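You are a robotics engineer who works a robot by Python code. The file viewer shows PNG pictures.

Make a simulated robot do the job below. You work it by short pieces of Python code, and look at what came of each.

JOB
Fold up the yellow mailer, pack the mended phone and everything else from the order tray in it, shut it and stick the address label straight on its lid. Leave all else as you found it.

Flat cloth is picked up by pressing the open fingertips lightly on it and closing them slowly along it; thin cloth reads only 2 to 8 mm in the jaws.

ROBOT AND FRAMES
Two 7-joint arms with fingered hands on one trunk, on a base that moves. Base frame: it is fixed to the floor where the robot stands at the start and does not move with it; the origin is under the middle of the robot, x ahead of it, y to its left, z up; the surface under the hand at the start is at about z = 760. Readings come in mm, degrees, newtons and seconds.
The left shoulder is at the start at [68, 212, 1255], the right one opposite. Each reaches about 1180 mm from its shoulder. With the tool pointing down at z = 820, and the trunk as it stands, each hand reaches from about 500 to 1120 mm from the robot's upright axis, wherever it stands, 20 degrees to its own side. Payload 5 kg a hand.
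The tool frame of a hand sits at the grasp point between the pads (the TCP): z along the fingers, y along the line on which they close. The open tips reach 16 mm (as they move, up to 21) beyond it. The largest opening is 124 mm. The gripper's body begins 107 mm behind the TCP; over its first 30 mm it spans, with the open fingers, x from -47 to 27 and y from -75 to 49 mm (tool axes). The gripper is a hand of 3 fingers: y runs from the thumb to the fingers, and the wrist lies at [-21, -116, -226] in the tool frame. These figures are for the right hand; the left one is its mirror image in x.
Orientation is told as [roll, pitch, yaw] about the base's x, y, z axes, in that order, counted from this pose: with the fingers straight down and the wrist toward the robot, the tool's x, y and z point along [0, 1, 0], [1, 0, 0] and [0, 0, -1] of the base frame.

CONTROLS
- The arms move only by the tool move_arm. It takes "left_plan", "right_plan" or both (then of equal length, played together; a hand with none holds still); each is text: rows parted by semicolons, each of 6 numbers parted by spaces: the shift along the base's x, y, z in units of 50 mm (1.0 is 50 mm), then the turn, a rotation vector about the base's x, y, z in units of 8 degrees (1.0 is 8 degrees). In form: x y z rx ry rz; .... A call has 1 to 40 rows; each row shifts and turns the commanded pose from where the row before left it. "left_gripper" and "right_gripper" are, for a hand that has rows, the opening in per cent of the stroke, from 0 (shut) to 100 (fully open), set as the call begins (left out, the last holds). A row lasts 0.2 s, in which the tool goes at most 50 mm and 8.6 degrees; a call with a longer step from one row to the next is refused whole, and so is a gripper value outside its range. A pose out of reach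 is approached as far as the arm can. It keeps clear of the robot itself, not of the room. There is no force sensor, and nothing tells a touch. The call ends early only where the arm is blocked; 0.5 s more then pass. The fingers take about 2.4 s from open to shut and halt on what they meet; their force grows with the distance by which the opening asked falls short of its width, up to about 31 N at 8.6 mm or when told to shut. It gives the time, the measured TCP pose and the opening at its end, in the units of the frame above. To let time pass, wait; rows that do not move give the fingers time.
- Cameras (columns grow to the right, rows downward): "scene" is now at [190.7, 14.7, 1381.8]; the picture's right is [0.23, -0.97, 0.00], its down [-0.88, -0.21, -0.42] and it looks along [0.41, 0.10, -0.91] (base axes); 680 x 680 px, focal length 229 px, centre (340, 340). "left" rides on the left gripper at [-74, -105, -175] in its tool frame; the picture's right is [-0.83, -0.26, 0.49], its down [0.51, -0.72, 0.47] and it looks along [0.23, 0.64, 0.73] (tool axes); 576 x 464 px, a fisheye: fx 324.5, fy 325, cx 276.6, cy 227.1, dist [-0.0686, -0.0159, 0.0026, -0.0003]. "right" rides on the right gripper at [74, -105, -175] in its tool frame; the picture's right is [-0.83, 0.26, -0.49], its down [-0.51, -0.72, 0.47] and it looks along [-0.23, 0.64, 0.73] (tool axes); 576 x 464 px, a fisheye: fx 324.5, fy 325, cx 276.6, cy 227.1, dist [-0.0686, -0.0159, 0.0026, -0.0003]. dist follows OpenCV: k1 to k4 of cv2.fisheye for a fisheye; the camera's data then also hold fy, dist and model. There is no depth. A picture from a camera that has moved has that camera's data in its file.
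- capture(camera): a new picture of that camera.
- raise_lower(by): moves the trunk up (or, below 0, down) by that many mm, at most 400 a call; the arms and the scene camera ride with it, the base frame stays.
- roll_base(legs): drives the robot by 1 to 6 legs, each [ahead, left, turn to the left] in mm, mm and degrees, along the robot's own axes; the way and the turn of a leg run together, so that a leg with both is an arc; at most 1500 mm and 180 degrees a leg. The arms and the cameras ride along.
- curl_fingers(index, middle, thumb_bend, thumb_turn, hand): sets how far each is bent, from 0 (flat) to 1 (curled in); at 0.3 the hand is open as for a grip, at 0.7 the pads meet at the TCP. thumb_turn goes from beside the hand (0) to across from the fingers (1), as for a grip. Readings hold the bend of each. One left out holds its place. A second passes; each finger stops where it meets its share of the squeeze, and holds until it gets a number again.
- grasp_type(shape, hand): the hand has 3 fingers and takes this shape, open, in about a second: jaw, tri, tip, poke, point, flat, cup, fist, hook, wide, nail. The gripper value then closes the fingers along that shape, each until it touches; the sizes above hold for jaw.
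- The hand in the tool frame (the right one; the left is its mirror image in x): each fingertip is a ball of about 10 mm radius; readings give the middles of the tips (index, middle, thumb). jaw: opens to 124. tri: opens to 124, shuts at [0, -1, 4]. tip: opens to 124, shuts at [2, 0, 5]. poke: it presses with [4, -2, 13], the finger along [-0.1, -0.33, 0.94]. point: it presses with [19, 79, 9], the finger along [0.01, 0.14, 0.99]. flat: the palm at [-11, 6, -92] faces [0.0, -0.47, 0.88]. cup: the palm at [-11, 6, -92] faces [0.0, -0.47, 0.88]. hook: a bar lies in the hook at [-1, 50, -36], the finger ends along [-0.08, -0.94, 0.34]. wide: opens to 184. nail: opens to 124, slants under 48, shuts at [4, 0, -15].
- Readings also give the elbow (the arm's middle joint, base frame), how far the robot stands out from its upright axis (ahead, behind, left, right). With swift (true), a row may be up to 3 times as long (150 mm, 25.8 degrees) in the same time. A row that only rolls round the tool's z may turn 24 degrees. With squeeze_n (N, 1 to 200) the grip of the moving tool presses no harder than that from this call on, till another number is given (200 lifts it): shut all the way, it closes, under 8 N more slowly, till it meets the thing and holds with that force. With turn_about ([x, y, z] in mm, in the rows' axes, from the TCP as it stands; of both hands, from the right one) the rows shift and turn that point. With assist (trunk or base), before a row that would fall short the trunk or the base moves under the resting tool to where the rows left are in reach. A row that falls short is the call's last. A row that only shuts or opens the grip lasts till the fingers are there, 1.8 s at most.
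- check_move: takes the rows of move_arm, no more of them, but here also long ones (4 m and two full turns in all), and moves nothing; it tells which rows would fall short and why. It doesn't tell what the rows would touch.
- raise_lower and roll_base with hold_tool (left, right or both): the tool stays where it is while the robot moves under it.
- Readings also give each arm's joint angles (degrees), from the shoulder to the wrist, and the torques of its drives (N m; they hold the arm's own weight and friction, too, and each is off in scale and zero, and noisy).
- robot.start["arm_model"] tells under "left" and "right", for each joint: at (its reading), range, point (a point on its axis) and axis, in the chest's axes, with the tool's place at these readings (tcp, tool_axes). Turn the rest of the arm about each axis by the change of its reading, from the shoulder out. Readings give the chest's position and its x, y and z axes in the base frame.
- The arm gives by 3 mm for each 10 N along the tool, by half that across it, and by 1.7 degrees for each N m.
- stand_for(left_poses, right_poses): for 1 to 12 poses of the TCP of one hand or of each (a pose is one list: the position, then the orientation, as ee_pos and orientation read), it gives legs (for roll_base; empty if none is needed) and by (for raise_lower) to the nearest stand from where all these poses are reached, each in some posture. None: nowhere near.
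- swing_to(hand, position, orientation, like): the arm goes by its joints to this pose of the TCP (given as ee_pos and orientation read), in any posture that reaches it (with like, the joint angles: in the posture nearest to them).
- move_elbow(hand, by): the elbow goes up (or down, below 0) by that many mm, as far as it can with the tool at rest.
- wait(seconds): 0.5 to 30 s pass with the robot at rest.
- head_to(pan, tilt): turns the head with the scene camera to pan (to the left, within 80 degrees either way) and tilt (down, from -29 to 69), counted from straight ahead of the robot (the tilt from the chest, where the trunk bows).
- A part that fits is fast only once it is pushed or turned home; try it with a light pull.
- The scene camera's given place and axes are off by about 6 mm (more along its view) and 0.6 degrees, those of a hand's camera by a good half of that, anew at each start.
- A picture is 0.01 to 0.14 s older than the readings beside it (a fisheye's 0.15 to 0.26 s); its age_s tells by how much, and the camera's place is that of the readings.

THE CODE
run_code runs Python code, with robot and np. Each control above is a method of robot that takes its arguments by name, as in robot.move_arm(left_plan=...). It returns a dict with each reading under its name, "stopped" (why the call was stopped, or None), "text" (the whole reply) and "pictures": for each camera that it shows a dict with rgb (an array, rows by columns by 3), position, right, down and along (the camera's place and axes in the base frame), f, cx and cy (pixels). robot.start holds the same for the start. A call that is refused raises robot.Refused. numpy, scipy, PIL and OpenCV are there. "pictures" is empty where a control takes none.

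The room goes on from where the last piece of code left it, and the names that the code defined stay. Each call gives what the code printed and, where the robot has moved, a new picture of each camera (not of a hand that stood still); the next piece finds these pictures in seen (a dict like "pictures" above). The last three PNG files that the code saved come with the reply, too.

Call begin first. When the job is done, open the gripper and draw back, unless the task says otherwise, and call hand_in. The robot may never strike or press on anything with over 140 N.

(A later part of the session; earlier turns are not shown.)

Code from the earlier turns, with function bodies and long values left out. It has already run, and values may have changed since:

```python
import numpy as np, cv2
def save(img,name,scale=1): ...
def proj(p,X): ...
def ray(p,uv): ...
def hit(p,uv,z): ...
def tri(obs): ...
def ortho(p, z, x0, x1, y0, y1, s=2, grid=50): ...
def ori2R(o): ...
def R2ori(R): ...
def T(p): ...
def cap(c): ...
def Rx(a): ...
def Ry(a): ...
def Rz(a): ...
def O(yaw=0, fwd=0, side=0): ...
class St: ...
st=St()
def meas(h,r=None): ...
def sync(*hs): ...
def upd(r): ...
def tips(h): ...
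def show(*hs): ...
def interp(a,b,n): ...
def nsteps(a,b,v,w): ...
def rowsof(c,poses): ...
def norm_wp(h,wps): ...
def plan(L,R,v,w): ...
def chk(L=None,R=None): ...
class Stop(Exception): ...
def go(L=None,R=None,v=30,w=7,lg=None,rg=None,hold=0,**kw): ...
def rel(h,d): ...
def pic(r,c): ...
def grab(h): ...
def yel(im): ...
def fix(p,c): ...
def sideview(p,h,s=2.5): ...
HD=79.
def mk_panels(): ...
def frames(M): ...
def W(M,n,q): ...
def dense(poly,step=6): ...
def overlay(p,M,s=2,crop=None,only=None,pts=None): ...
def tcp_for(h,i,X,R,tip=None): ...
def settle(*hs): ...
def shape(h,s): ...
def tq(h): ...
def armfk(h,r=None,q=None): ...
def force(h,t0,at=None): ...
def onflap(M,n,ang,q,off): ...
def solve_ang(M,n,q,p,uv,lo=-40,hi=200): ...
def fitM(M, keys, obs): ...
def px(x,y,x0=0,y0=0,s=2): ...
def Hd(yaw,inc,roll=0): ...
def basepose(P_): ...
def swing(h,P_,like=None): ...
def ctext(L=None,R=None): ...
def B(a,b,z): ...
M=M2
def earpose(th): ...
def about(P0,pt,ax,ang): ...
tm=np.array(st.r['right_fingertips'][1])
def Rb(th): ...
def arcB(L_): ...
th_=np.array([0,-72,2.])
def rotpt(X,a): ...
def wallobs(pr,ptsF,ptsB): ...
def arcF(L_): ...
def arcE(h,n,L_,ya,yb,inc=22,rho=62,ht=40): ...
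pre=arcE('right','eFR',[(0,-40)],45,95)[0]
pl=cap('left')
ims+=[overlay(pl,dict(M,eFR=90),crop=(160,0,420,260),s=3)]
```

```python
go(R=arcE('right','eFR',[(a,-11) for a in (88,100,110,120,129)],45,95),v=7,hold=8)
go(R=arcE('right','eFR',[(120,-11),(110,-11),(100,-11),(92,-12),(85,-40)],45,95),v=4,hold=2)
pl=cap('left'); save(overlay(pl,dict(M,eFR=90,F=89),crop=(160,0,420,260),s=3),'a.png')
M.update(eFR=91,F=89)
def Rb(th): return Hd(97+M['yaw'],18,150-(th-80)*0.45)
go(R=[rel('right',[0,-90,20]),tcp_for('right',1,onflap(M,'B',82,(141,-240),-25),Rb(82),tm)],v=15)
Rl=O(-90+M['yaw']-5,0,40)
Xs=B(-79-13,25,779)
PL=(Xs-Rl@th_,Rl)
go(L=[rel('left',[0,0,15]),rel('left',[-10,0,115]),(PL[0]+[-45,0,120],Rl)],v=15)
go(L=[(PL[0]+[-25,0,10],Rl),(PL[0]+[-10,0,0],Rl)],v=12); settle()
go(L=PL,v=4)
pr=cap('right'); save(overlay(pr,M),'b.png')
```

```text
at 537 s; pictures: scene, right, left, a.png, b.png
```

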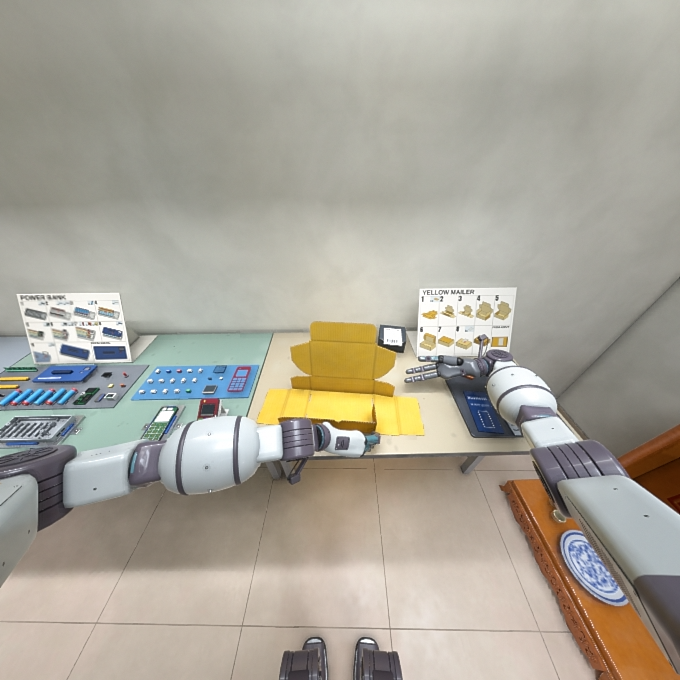

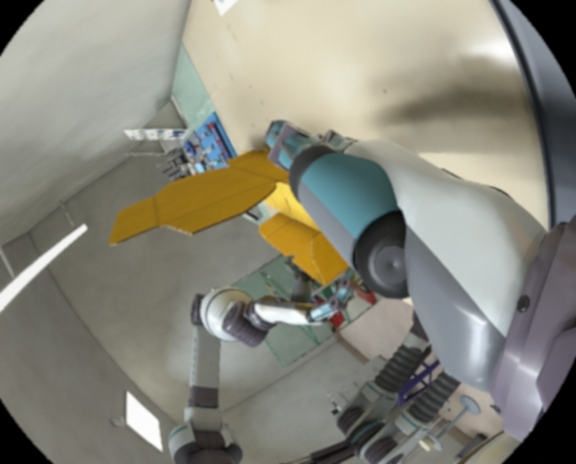

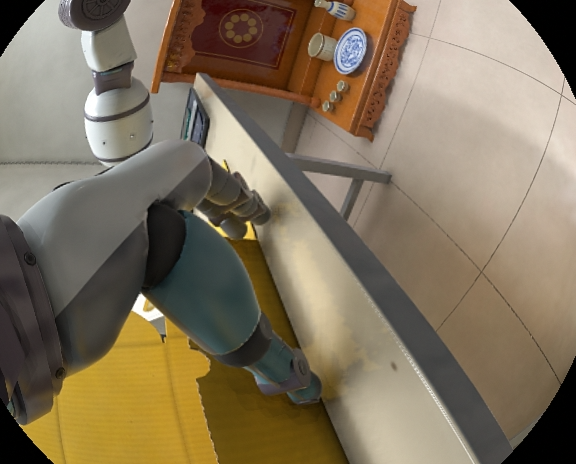

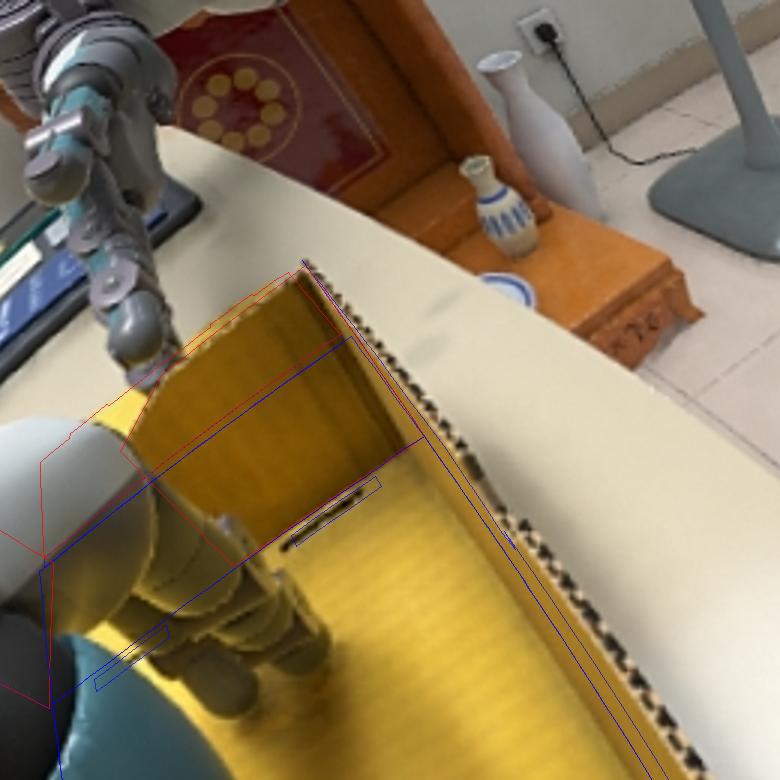

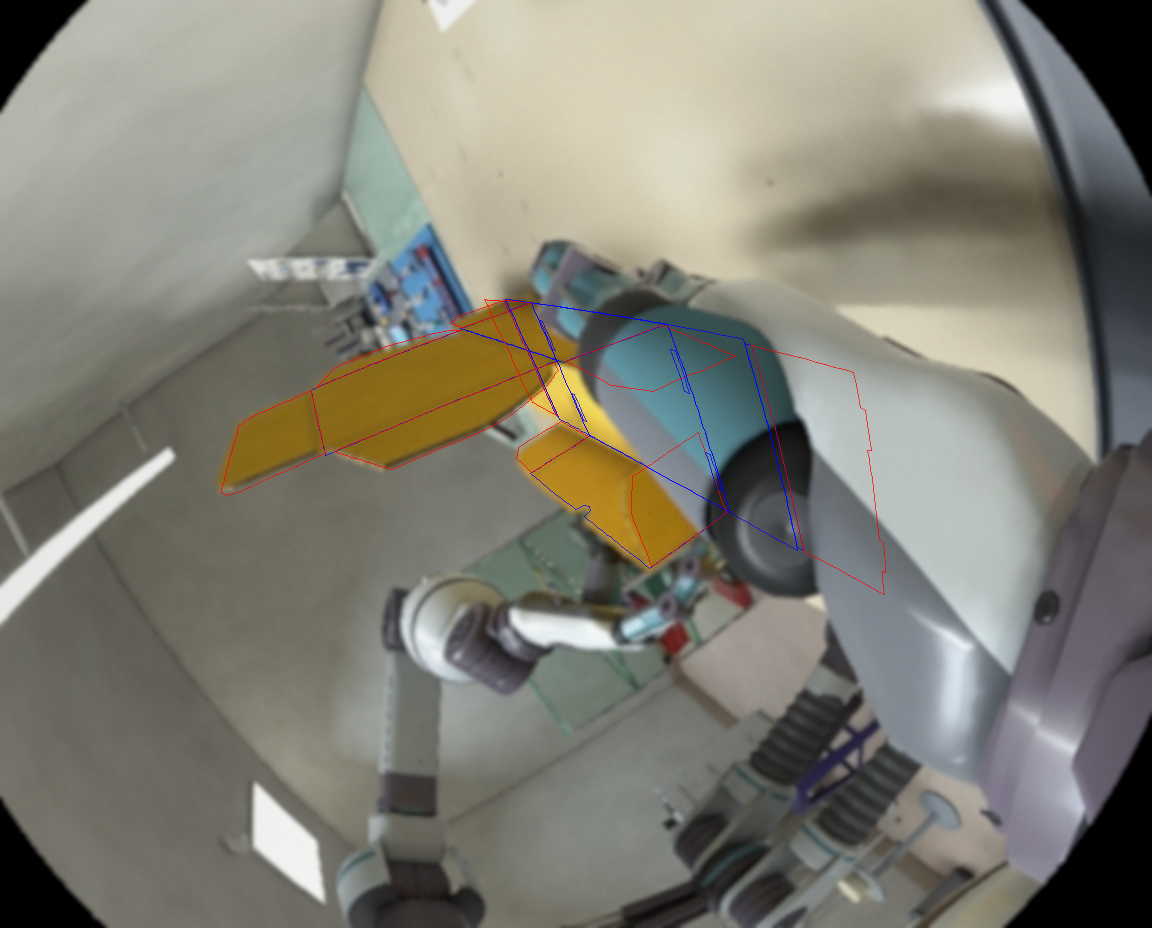

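```python
go(R=arcB([(82,-150,-22),(82,-70,-16)]),v=12)
go(R=arcB([(a,-70,-11) for a in (85,95,105,115,123,130)]),v=5,hold=8)
pr=cap('right'); ims=[overlay(pr,dict(M,B=122,u=M['u']-5),crop=(100,100,576,400))]
go(R=arcB([(a,-70,-11) for a in (120,110,100,92)]+[(85,-70,-16)]),v=4,hold=2)
pr=cap('right'); ims+=[overlay(pr,dict(M,B=90,u=M['u']-5),crop=(0,100,476,400))]
save(np.vstack(ims),'a.png')
```

```text
at 554 s; pictures: scene, right, a.png
```

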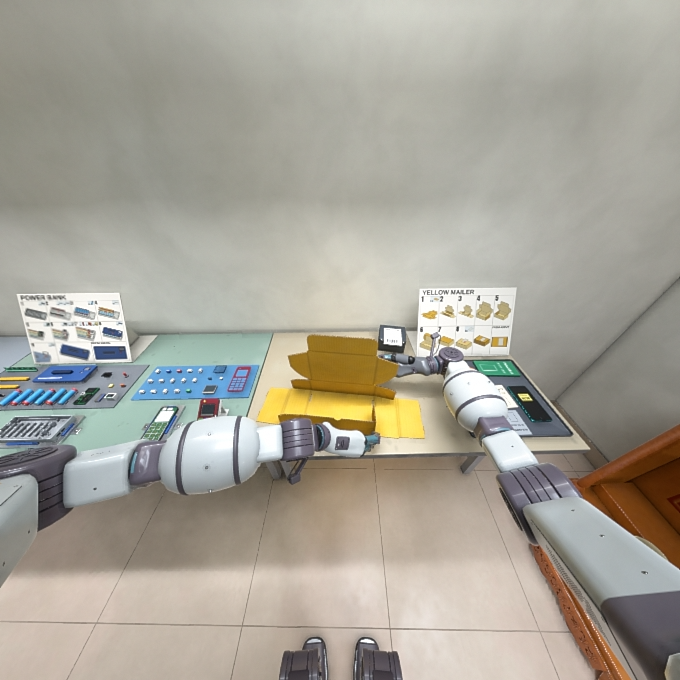

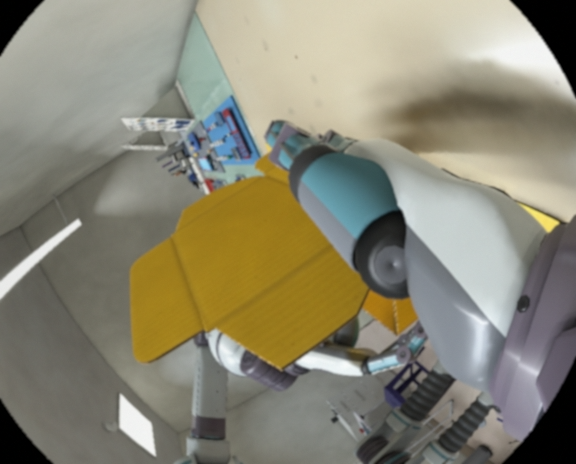

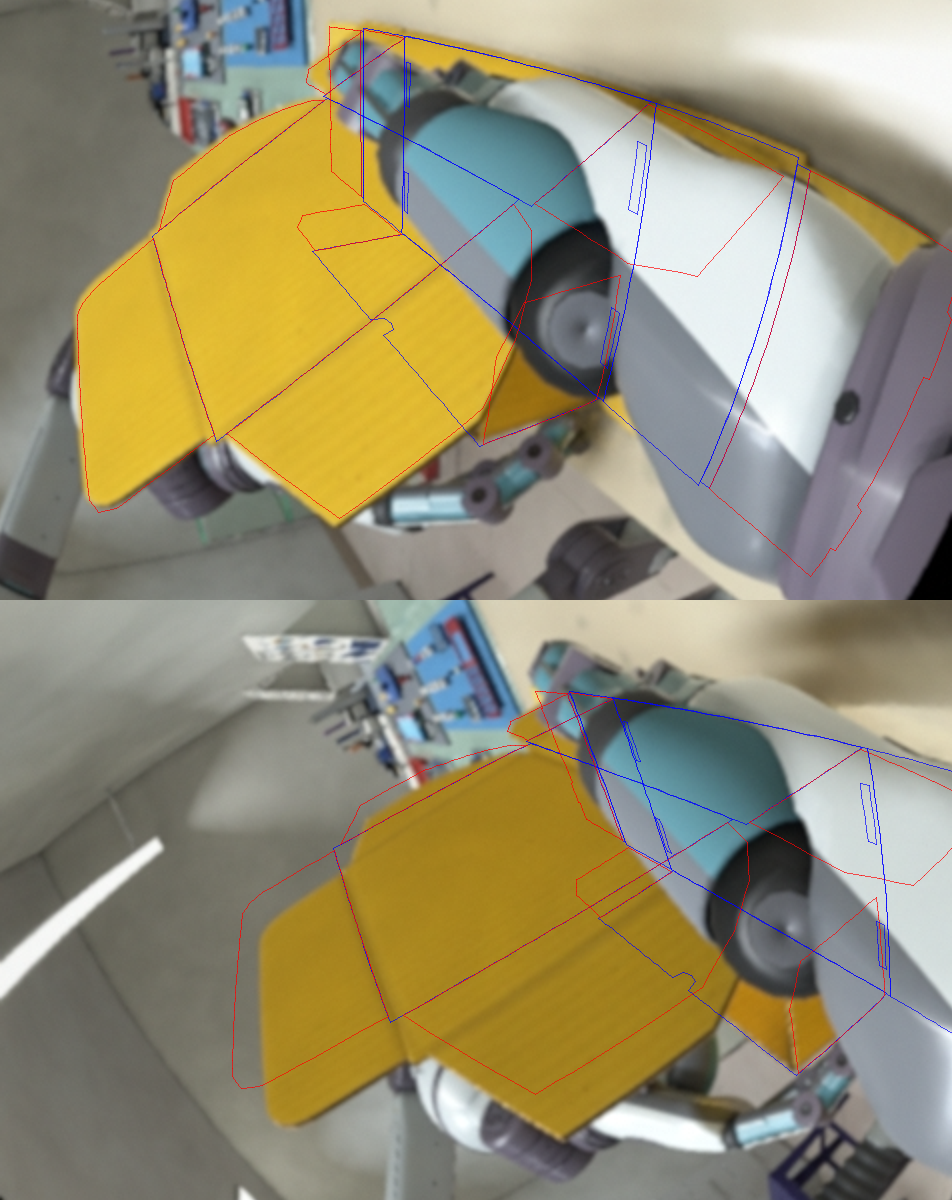

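```python
M.update(u=M['u']-4,B=96)
go(R=[rel('right',[5,-150,15])],L=[rel('left',[-30,0,10]),rel('left',[-45,0,130])],v=15)
go(L=[(B(-25,25,900),O(-90+M['yaw'],0))],v=15)
pl=cap('left'); save(overlay(pl,M),'a.png')
```

```text
at 563 s; pictures: scene, right, left, a.png
```

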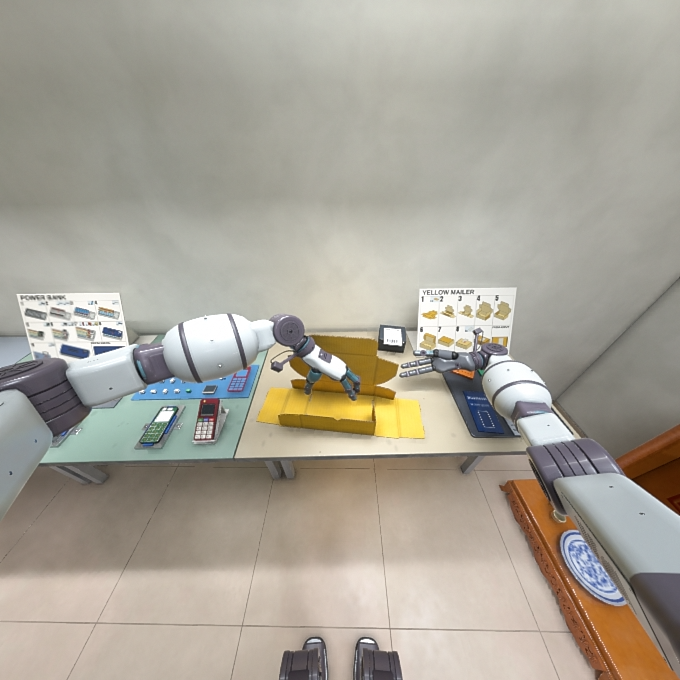

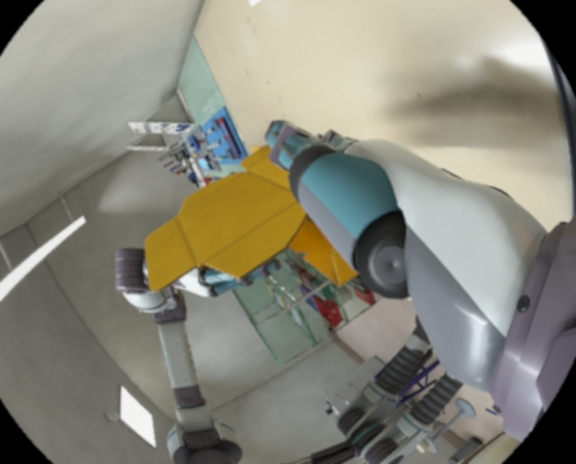

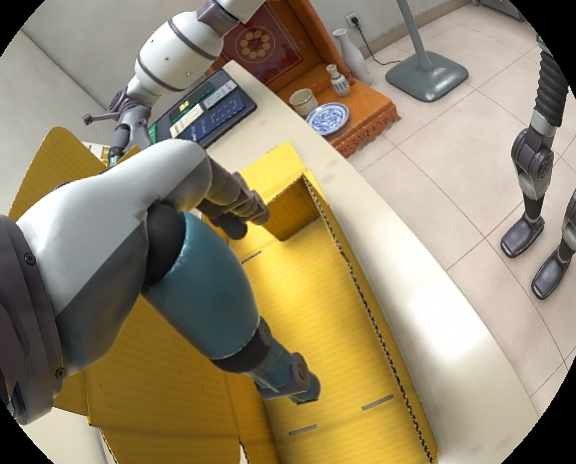

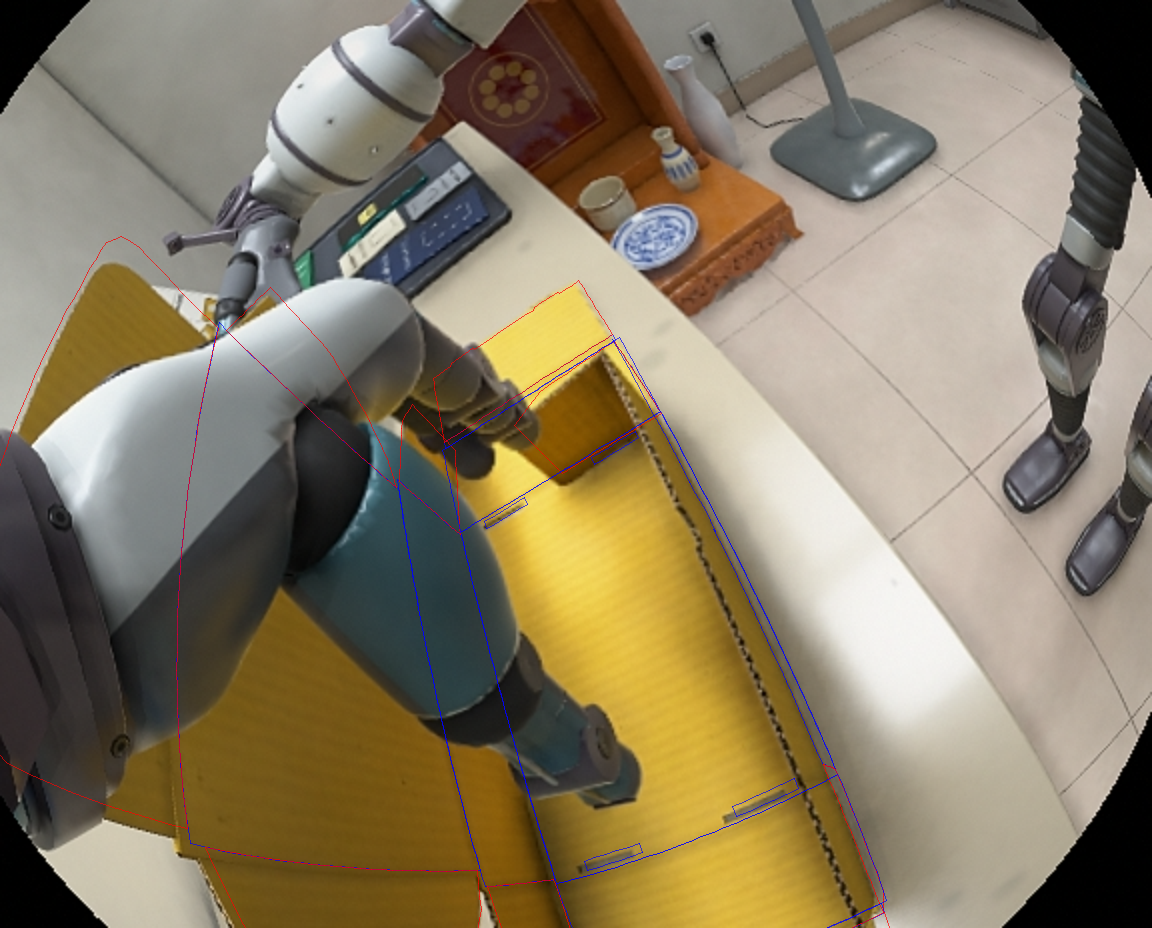

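```python
fitM(M,['u','v','yaw','F','B','eFR'],[(pl,'base',(-59,117),px(787,790)),(pl,'base',(-26,117),px(724,820)),(pl,'base',(26,117),px(635,853)),(pl,'base',(59,117),px(579,869)),(pl,'base',(26,-117),px(522,505)),(pl,'base',(59,-117),px(485,526)),(pl,'IR',(-74,-284),px(577,284)),(pl,'F',(-156,-120),px(604,353)),(pl,'F',(-156,120),px(802,795)),(pl,'eFR',(-81,-194),px(563,485)),(pl,'lid',(310,111.5),px(179,853)),(pl,'lid',(158,111.5),px(479,876))])
save(overlay(pl,M,crop=(230,130,470,464),s=4),'a.png')
```

```text
{'u': 334.2, 'v': 217.1, 'yaw': -6.3, 'F': 93.5, 'B': 95.6, 'eFR': 91.9} res [ 1.3  2.   1.9  0.5 -0.4  1.1 -0.   1.3  1.1  0.5 -0.6  1.8  1.6 -0.3 -0.9 -0.6 -1.5 -4.3  1.4 -0.5  1.7 -0.  -4.6  0.4]
at 563 s; pictures: a.png
```

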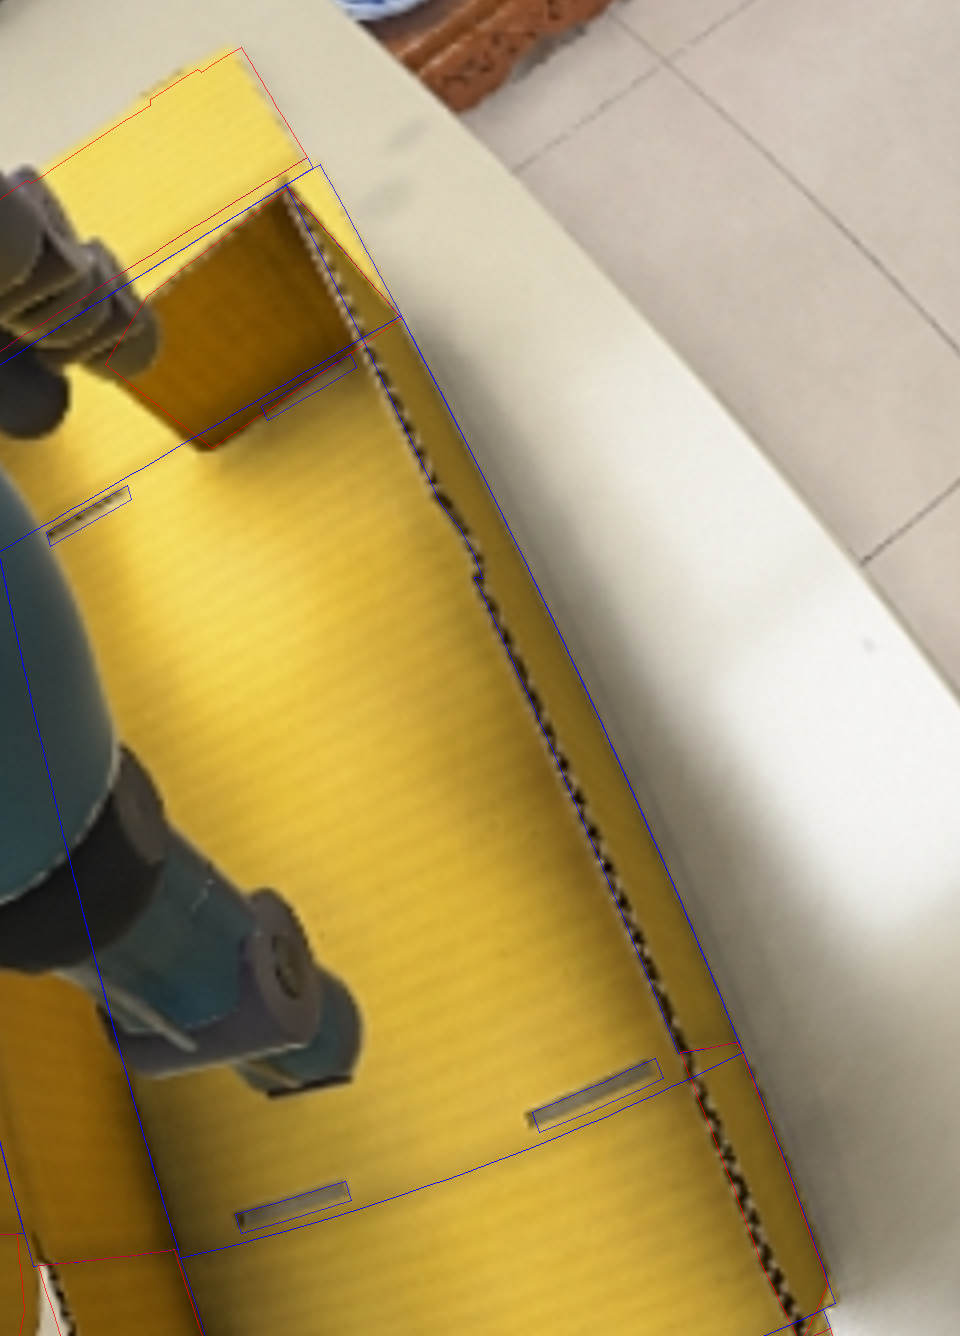

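```python
go(L=[(B(-22,25,800),None),(B(-22,25,781),None),(B(-22,25,769),None)],v=12,hold=1)
M['B']=93
eb=lambda L_: arcE('right','eBR',L_,100,75,inc=20)
pre=eb([(5,-30)])[0]
ctext(R=[(pre[0]+[0,-40,0],pre[1]),pre]+eb([(a,-11) for a in (0,30,60,90,130)]))
go(R=[(pre[0]+[0,-40,0],pre[1]),pre],v=15); settle('right'); t0=tq('right')
for s_ in ([8,20,35,50],[65,80,95],[105,115,124,129]):
    go(R=eb([(a,-11) for a in s_]),v=7,hold=1); print(force('right',t0,tips('right')[1]),tips('right')[1]-onflap(M,'eBR',s_[-1],(119,-182),-11))
upd(robot.wait(seconds=1.5))
go(R=eb([(120,-11),(110,-11),(100,-11),(92,-12),(85,-45)]),v=4,hold=2)
go(R=rel('right',[-10,-60,40]),v=15)
go(R=([345,-90,900],O(80,10)),v=15)
pr=cap('right'); save(overlay(pr,dict(M,eBR=92)),'a.png')
```

```text
every row is in reach
[10.1 -3.2 -0.4] [ 10.2 -11.3   3.3]
[12.5 -8.4  3.5] [ 13.5 -17.4   6.2]
[13.9 -5.6  3.4] [ 10.1 -13.3   8.4]
at 594 s; pictures: scene, right, left, a.png
```

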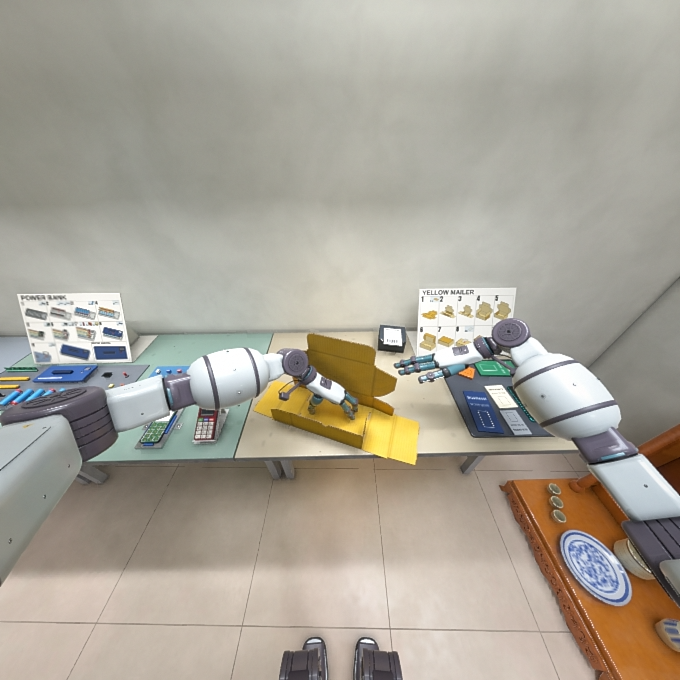

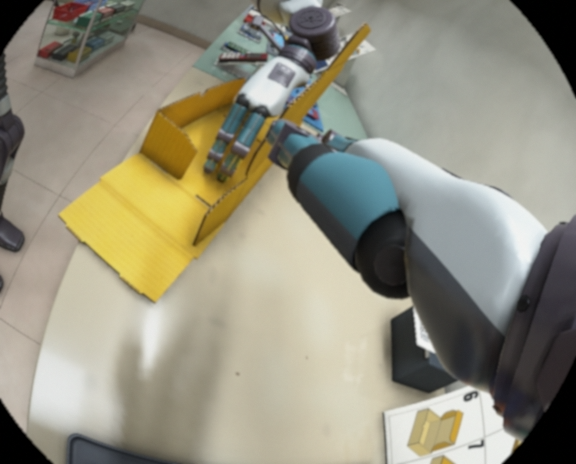

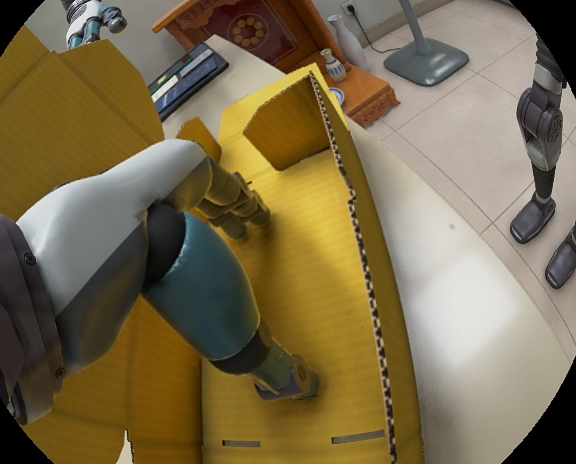

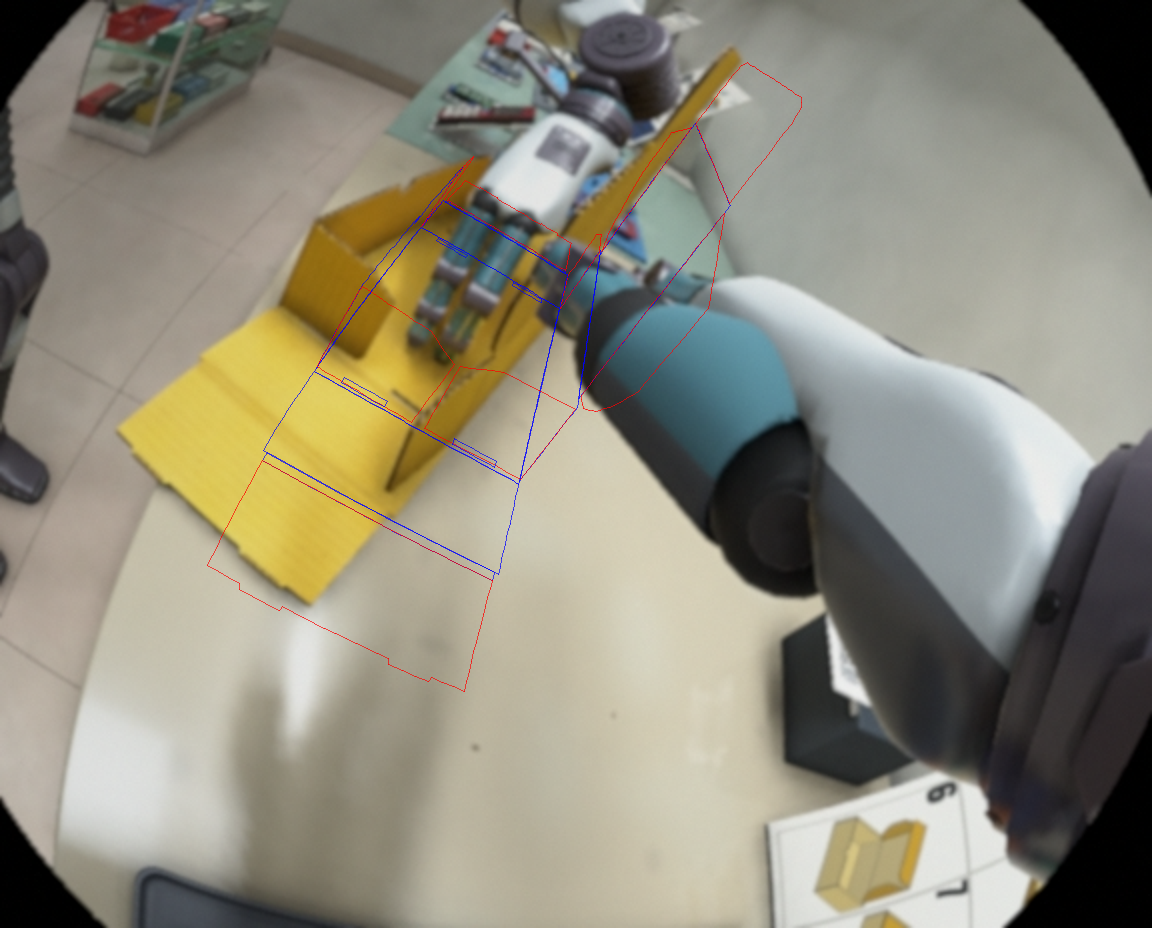

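```python
pl=cap('left')
M.update(yaw=-23,u=300,eBR=20)
fitM(M,['u','v','yaw','F','B','eFR','eBR'],[(pl,'base',(-59,117),(384,434)),(pl,'base',(-26,117),(332,440)),(pl,'base',(26,117),(260,444)),(pl,'base',(59,117),(223,443)),(pl,'F',(-156,-120),(310,72)),(pl,'eFR',(-81,-194),(279,171)),(pr,'IR',(74,-284),px(311,603)),(pr,'IR',(-74,-284),px(118,430)),(pr,'eBR',(81,-194),px(388,490)),(pr,'eFR',(-81,-194),px(362,358)),(pr,'F',(-156,-120),px(319,220)),(pr,'base',(26,-117),px(392,391)),(pr,'tuck',(379,-102),px(737,52)),(pl,'lid',(158,111.5),(128,430))])
save(overlay(pl,M),'a.png'); save(overlay(pr,M,crop=(40,0,400,320),s=3),'b.png')
Fr=frames(M)['base']; print((tips('left')-Fr[1])@Fr[0])
```

```text
{'u': 310.5, 'v': 238.2, 'yaw': -18.9, 'F': 91.4, 'B': 92.1, 'eFR': 94.5, 'eBR': 9.2} res [ 2.9 -0.6  1.6  1.8  0.3  1.6 -0.8  1.1  0.4 -1.2  0.3  1.1  1.5  1.4  0.1  0.4 -0.7  0.7 -0.8  1.6 -1.  -0.4  0.4 -0.4 -3.   0.4 -9.1 -2.4]
[[ 11.6 -65.6  10.9]
 [ 34.9 -61.2  10. ]
 [-11.2  72.8  11.4]]
at 596 s; pictures: a.png, b.png
```

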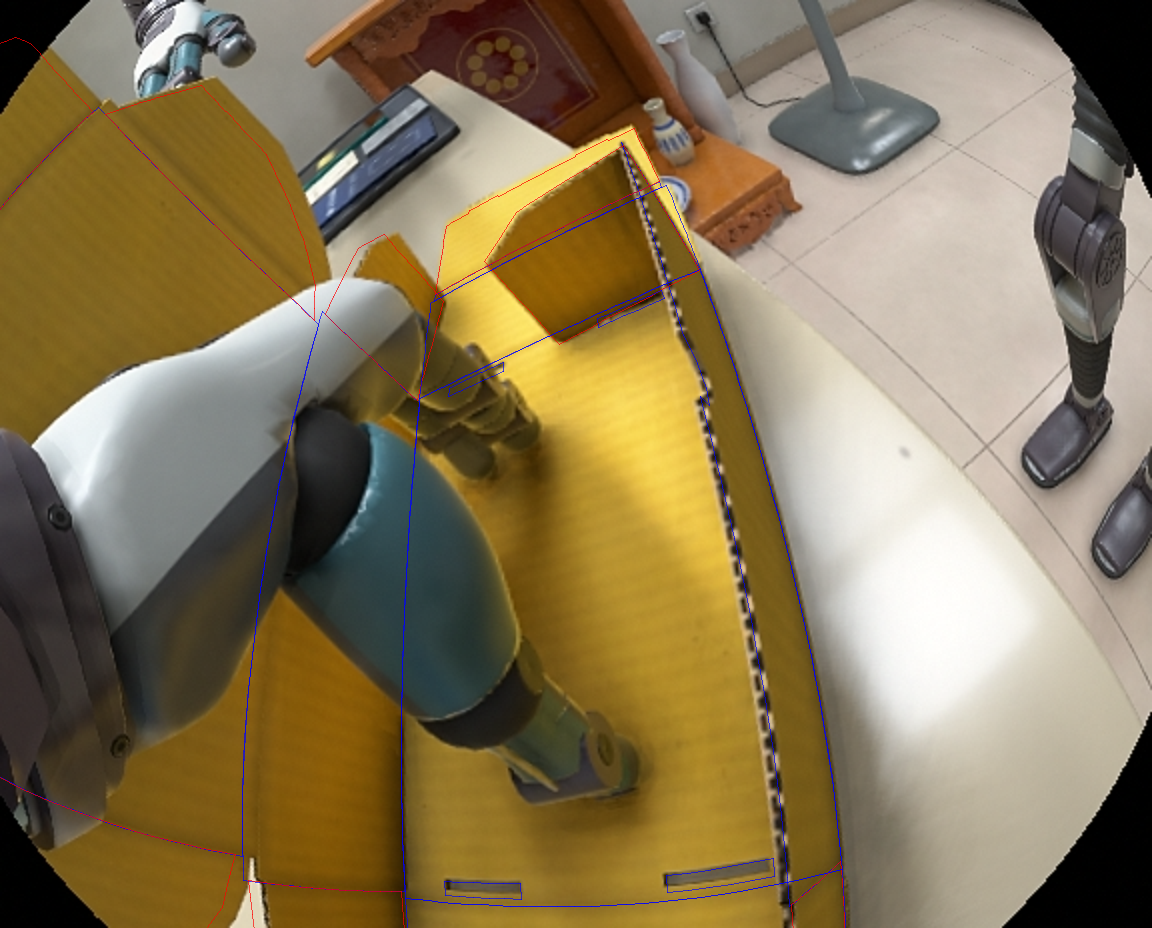

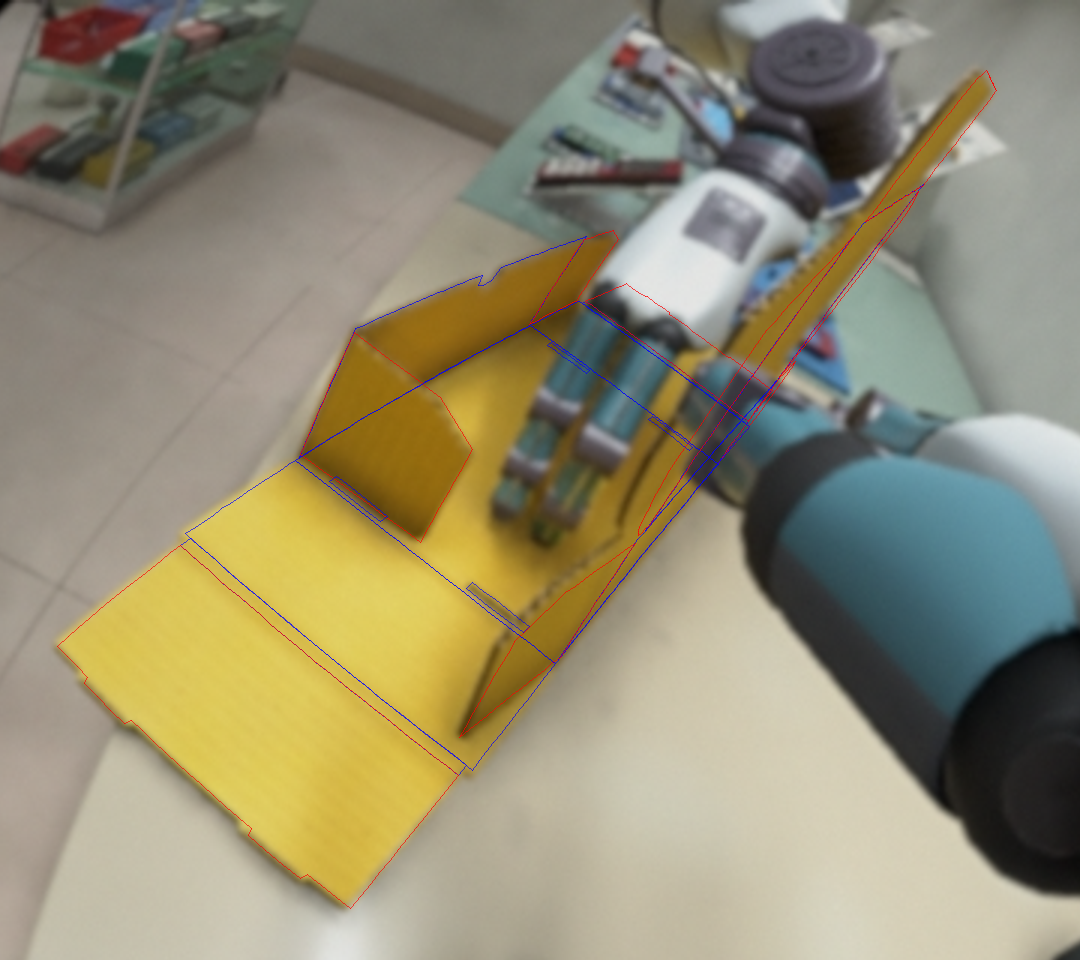

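```python
M.update(B=98,lid=-6)
Rt_=Hd(55+M['yaw'],35,40)
def trim(L_): return [tcp_for('right',1,onflap(M,'B',a,(140,-108),o),Rt_,tm) for a,o in L_]
p0=trim([(98,30)])[0]
ctext(R=[(p0[0]+[-40,-90,60],Rt_),p0])
go(R=[rel('right',[-60,-30,20]),(p0[0]+[-40,-90,60],Rt_)],v=20)
go(R=[(p0[0]+[-15,-35,10],Rt_),p0],v=12); settle('right'); t0=tq('right')
go(R=trim([(98,12),(92,11),(86,11)]),v=3,hold=3); print(force('right',t0,tips('right')[1]),tips('right')[1]-onflap(M,'B',86,(140,-108),11))
ims=[overlay(cap('left'),dict(M,B=86,lid=0),crop=(0,0,350,464))]
go(R=trim([(92,13),(95,30)]),v=4,hold=2)
pl=cap('left'); ims+=[overlay(pl,dict(M,B=88,lid=0),crop=(0,0,350,464))]
save(np.hstack(ims),'a.png')
```

```text
every row is in reach
[-1.7 -0.   0.4] [-1.2  1.9 -0.8]
at 611 s; pictures: scene, right, a.png
```

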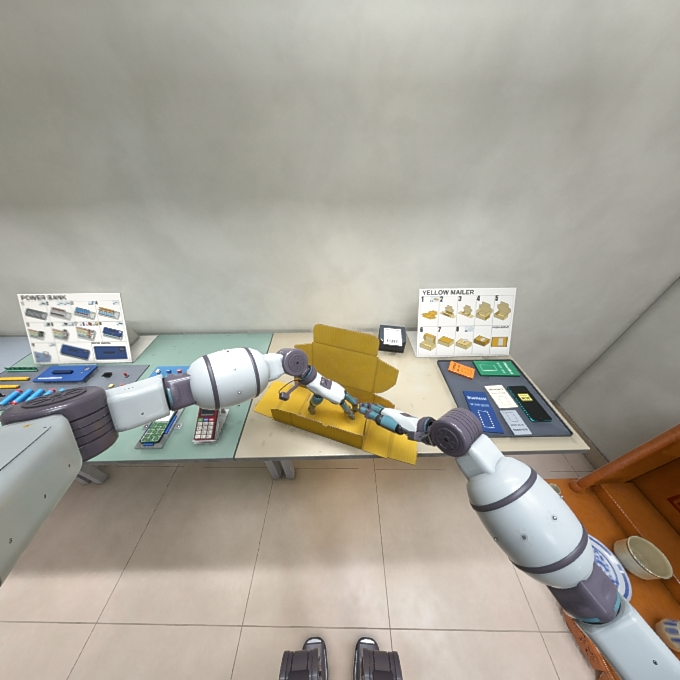

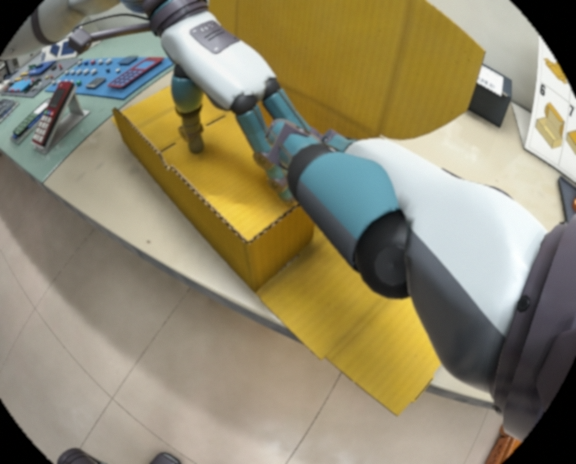

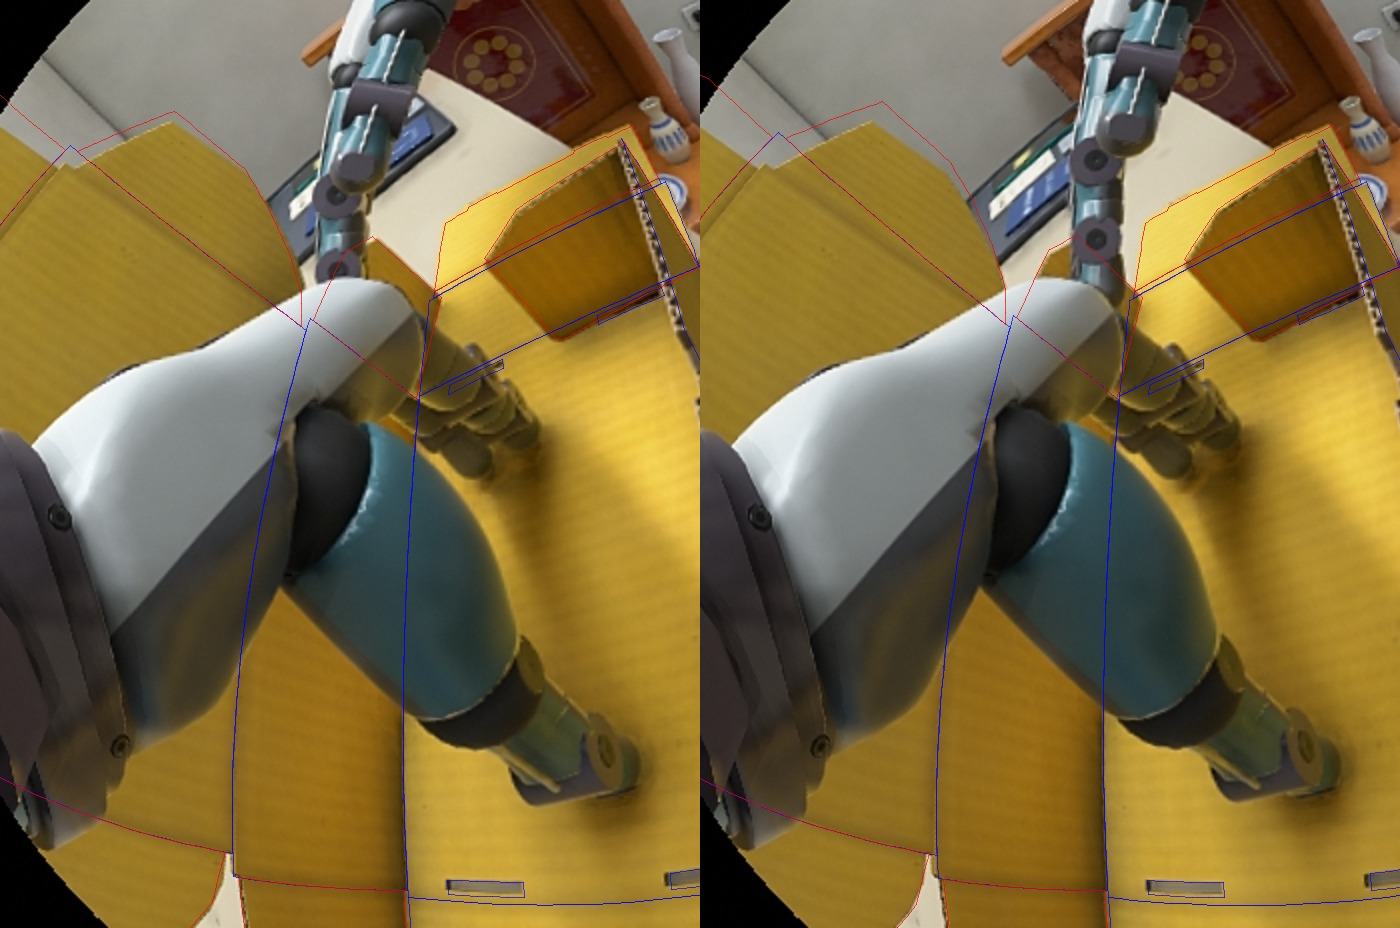

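```python
M.update(B=87,lid=-3)
go(R=[rel('right',[-15,-60,30])],L=[rel('left',[0,0,12]),rel('left',[0,0,25])],v=10)
go(L=[(B(-5,28,795),O(-90+M['yaw'],0)),(B(-5,28,781),None),(B(-5,28,768),None)],v=8,hold=1)
def eb(L_):
    return [tcp_for('right',1,onflap(M,'eBR',a,(HD+20,-182),o),Hd(100-25*np.clip(a/125,0,1)+M['yaw'],24,125-25*np.clip(a/90,0,1)),tm) for a,o in L_]
pre=eb([(5,-28)])[0]
back=pre[0]-pre[1]@np.array([0,.815,.58])*70
go(R=[rel('right',[-10,-70,10]),(back+[0,0,20],pre[1]),pre],v=15); settle('right'); t0=tq('right')
def guarded(h,wps,tipi,lim,v=6,**kw):
    for wp in wps:
        go(**{h[0].upper():wp},v=v,hold=0,**kw); f=force(h,t0,tips(h)[tipi])
        dev=meas(h)[0]-st.cmd[h][0]
        print(f,dev,end=' | ')
        if np.linalg.norm(f)>lim: print('LIMIT'); return False
    print(); return True
ok=guarded('right',eb([(a,-11) for a in (10,20,30,45,60,75,90,105,118,130)]),1,6)
pl=cap('left'); save(overlay(pl,dict(M,eBR=123),crop=(100,0,400,300),s=3),'a.png')
```

```text
[-0.3  0.1 -0.1] [-1.   1.   1.1] | [ 0.1 -0.1  0.3] [-1.2  1.2  1.9] | [ 0.1 -1.2  0.8] [-0.   1.1  2.5] | [ 0.2 -0.5  0.9] [-1.1  0.9  2. ] | [-0.7 -0.9  1.2] [-1.5 -0.7  1. ] | [-1.3 -2.8  1.5] [-1.3  0.9  1.4] | [-2.7 -5.8  2.7] [-0.   0.3  1.2] | LIMIT
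at 633 s; pictures: scene, right, left, a.png
```

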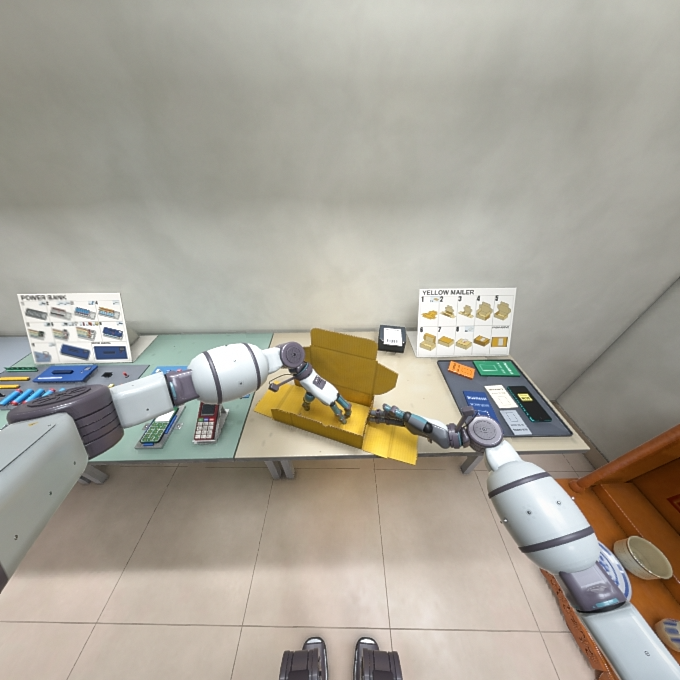

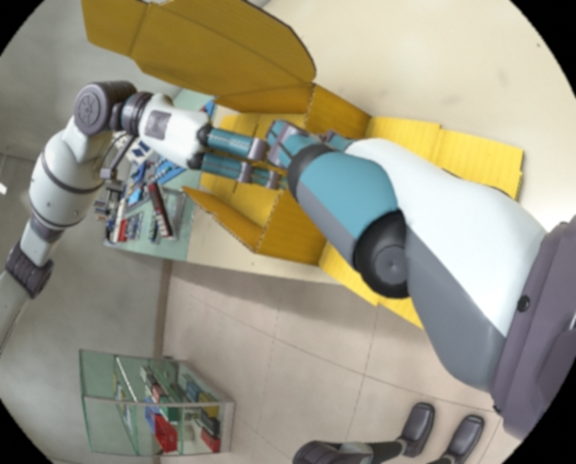

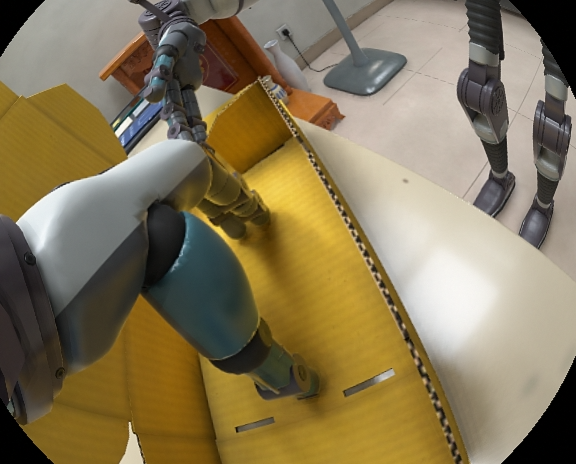

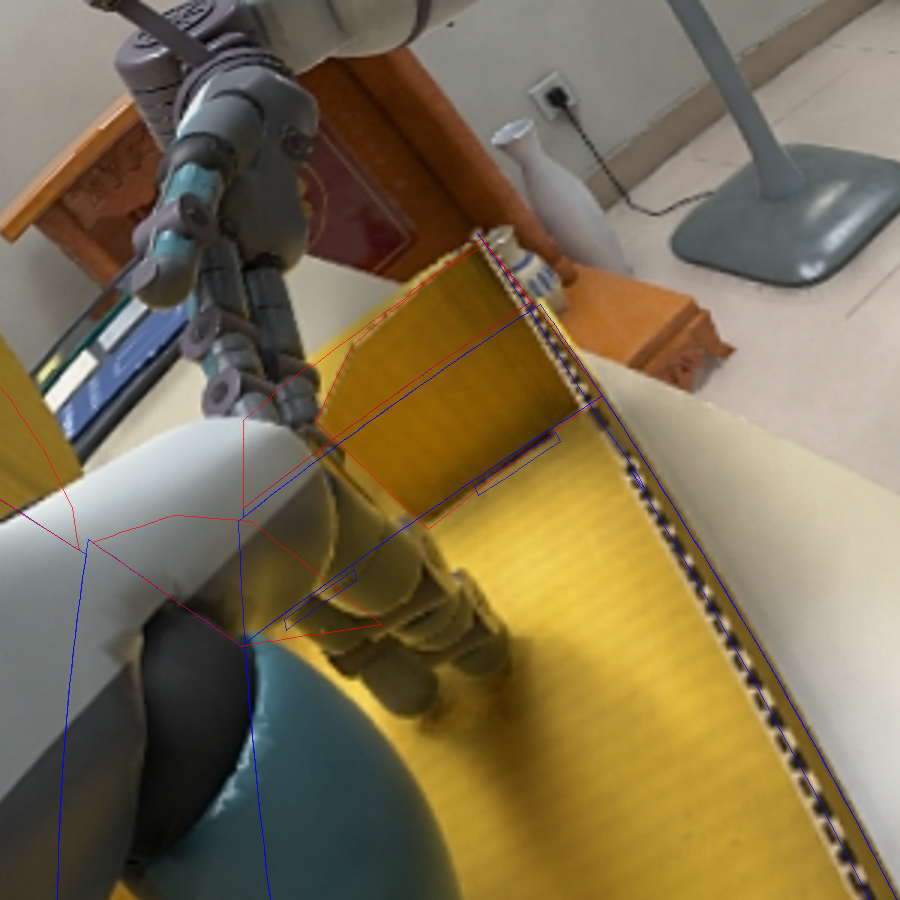

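```python
def guarded(h,wps,tipi,lim,v=6,tip=None,**kw):
    tip=np.array(st.r[h+'_fingertips'][tipi]) if tip is None else tip
    for wp in wps:
        go(**{h[0].upper():wp},v=v,hold=0,**kw)
        dev=tips(h)[tipi]-(st.cmd[h][0]+st.cmd[h][1]@tip)
        print(dev,end=' ')
        if np.linalg.norm(dev)>lim: print('LIMIT'); return False
    print(); return True
ok=guarded('right',eb([(a,-11) for a in (100,110,120,129)]),1,9,tip=tm)
upd(robot.wait(seconds=1.5))
go(R=eb([(120,-11),(110,-11),(100,-11),(92,-12),(85,-45)]),v=4,hold=2)
go(R=rel('right',[-10,-60,40]),v=15)
go(R=([290,-60,880],O(65,10)),v=15)
pr=cap('right'); M['eBR']=92; save(overlay(pr,M,crop=(40,0,400,320),s=3),'a.png')
```

```text
[-4.   1.2  3. ] [-5.2  2.9  1.2] [-4.5  1.7  2. ] [-4.1  1.6  2.4]
at 653 s; pictures: scene, right, a.png
```

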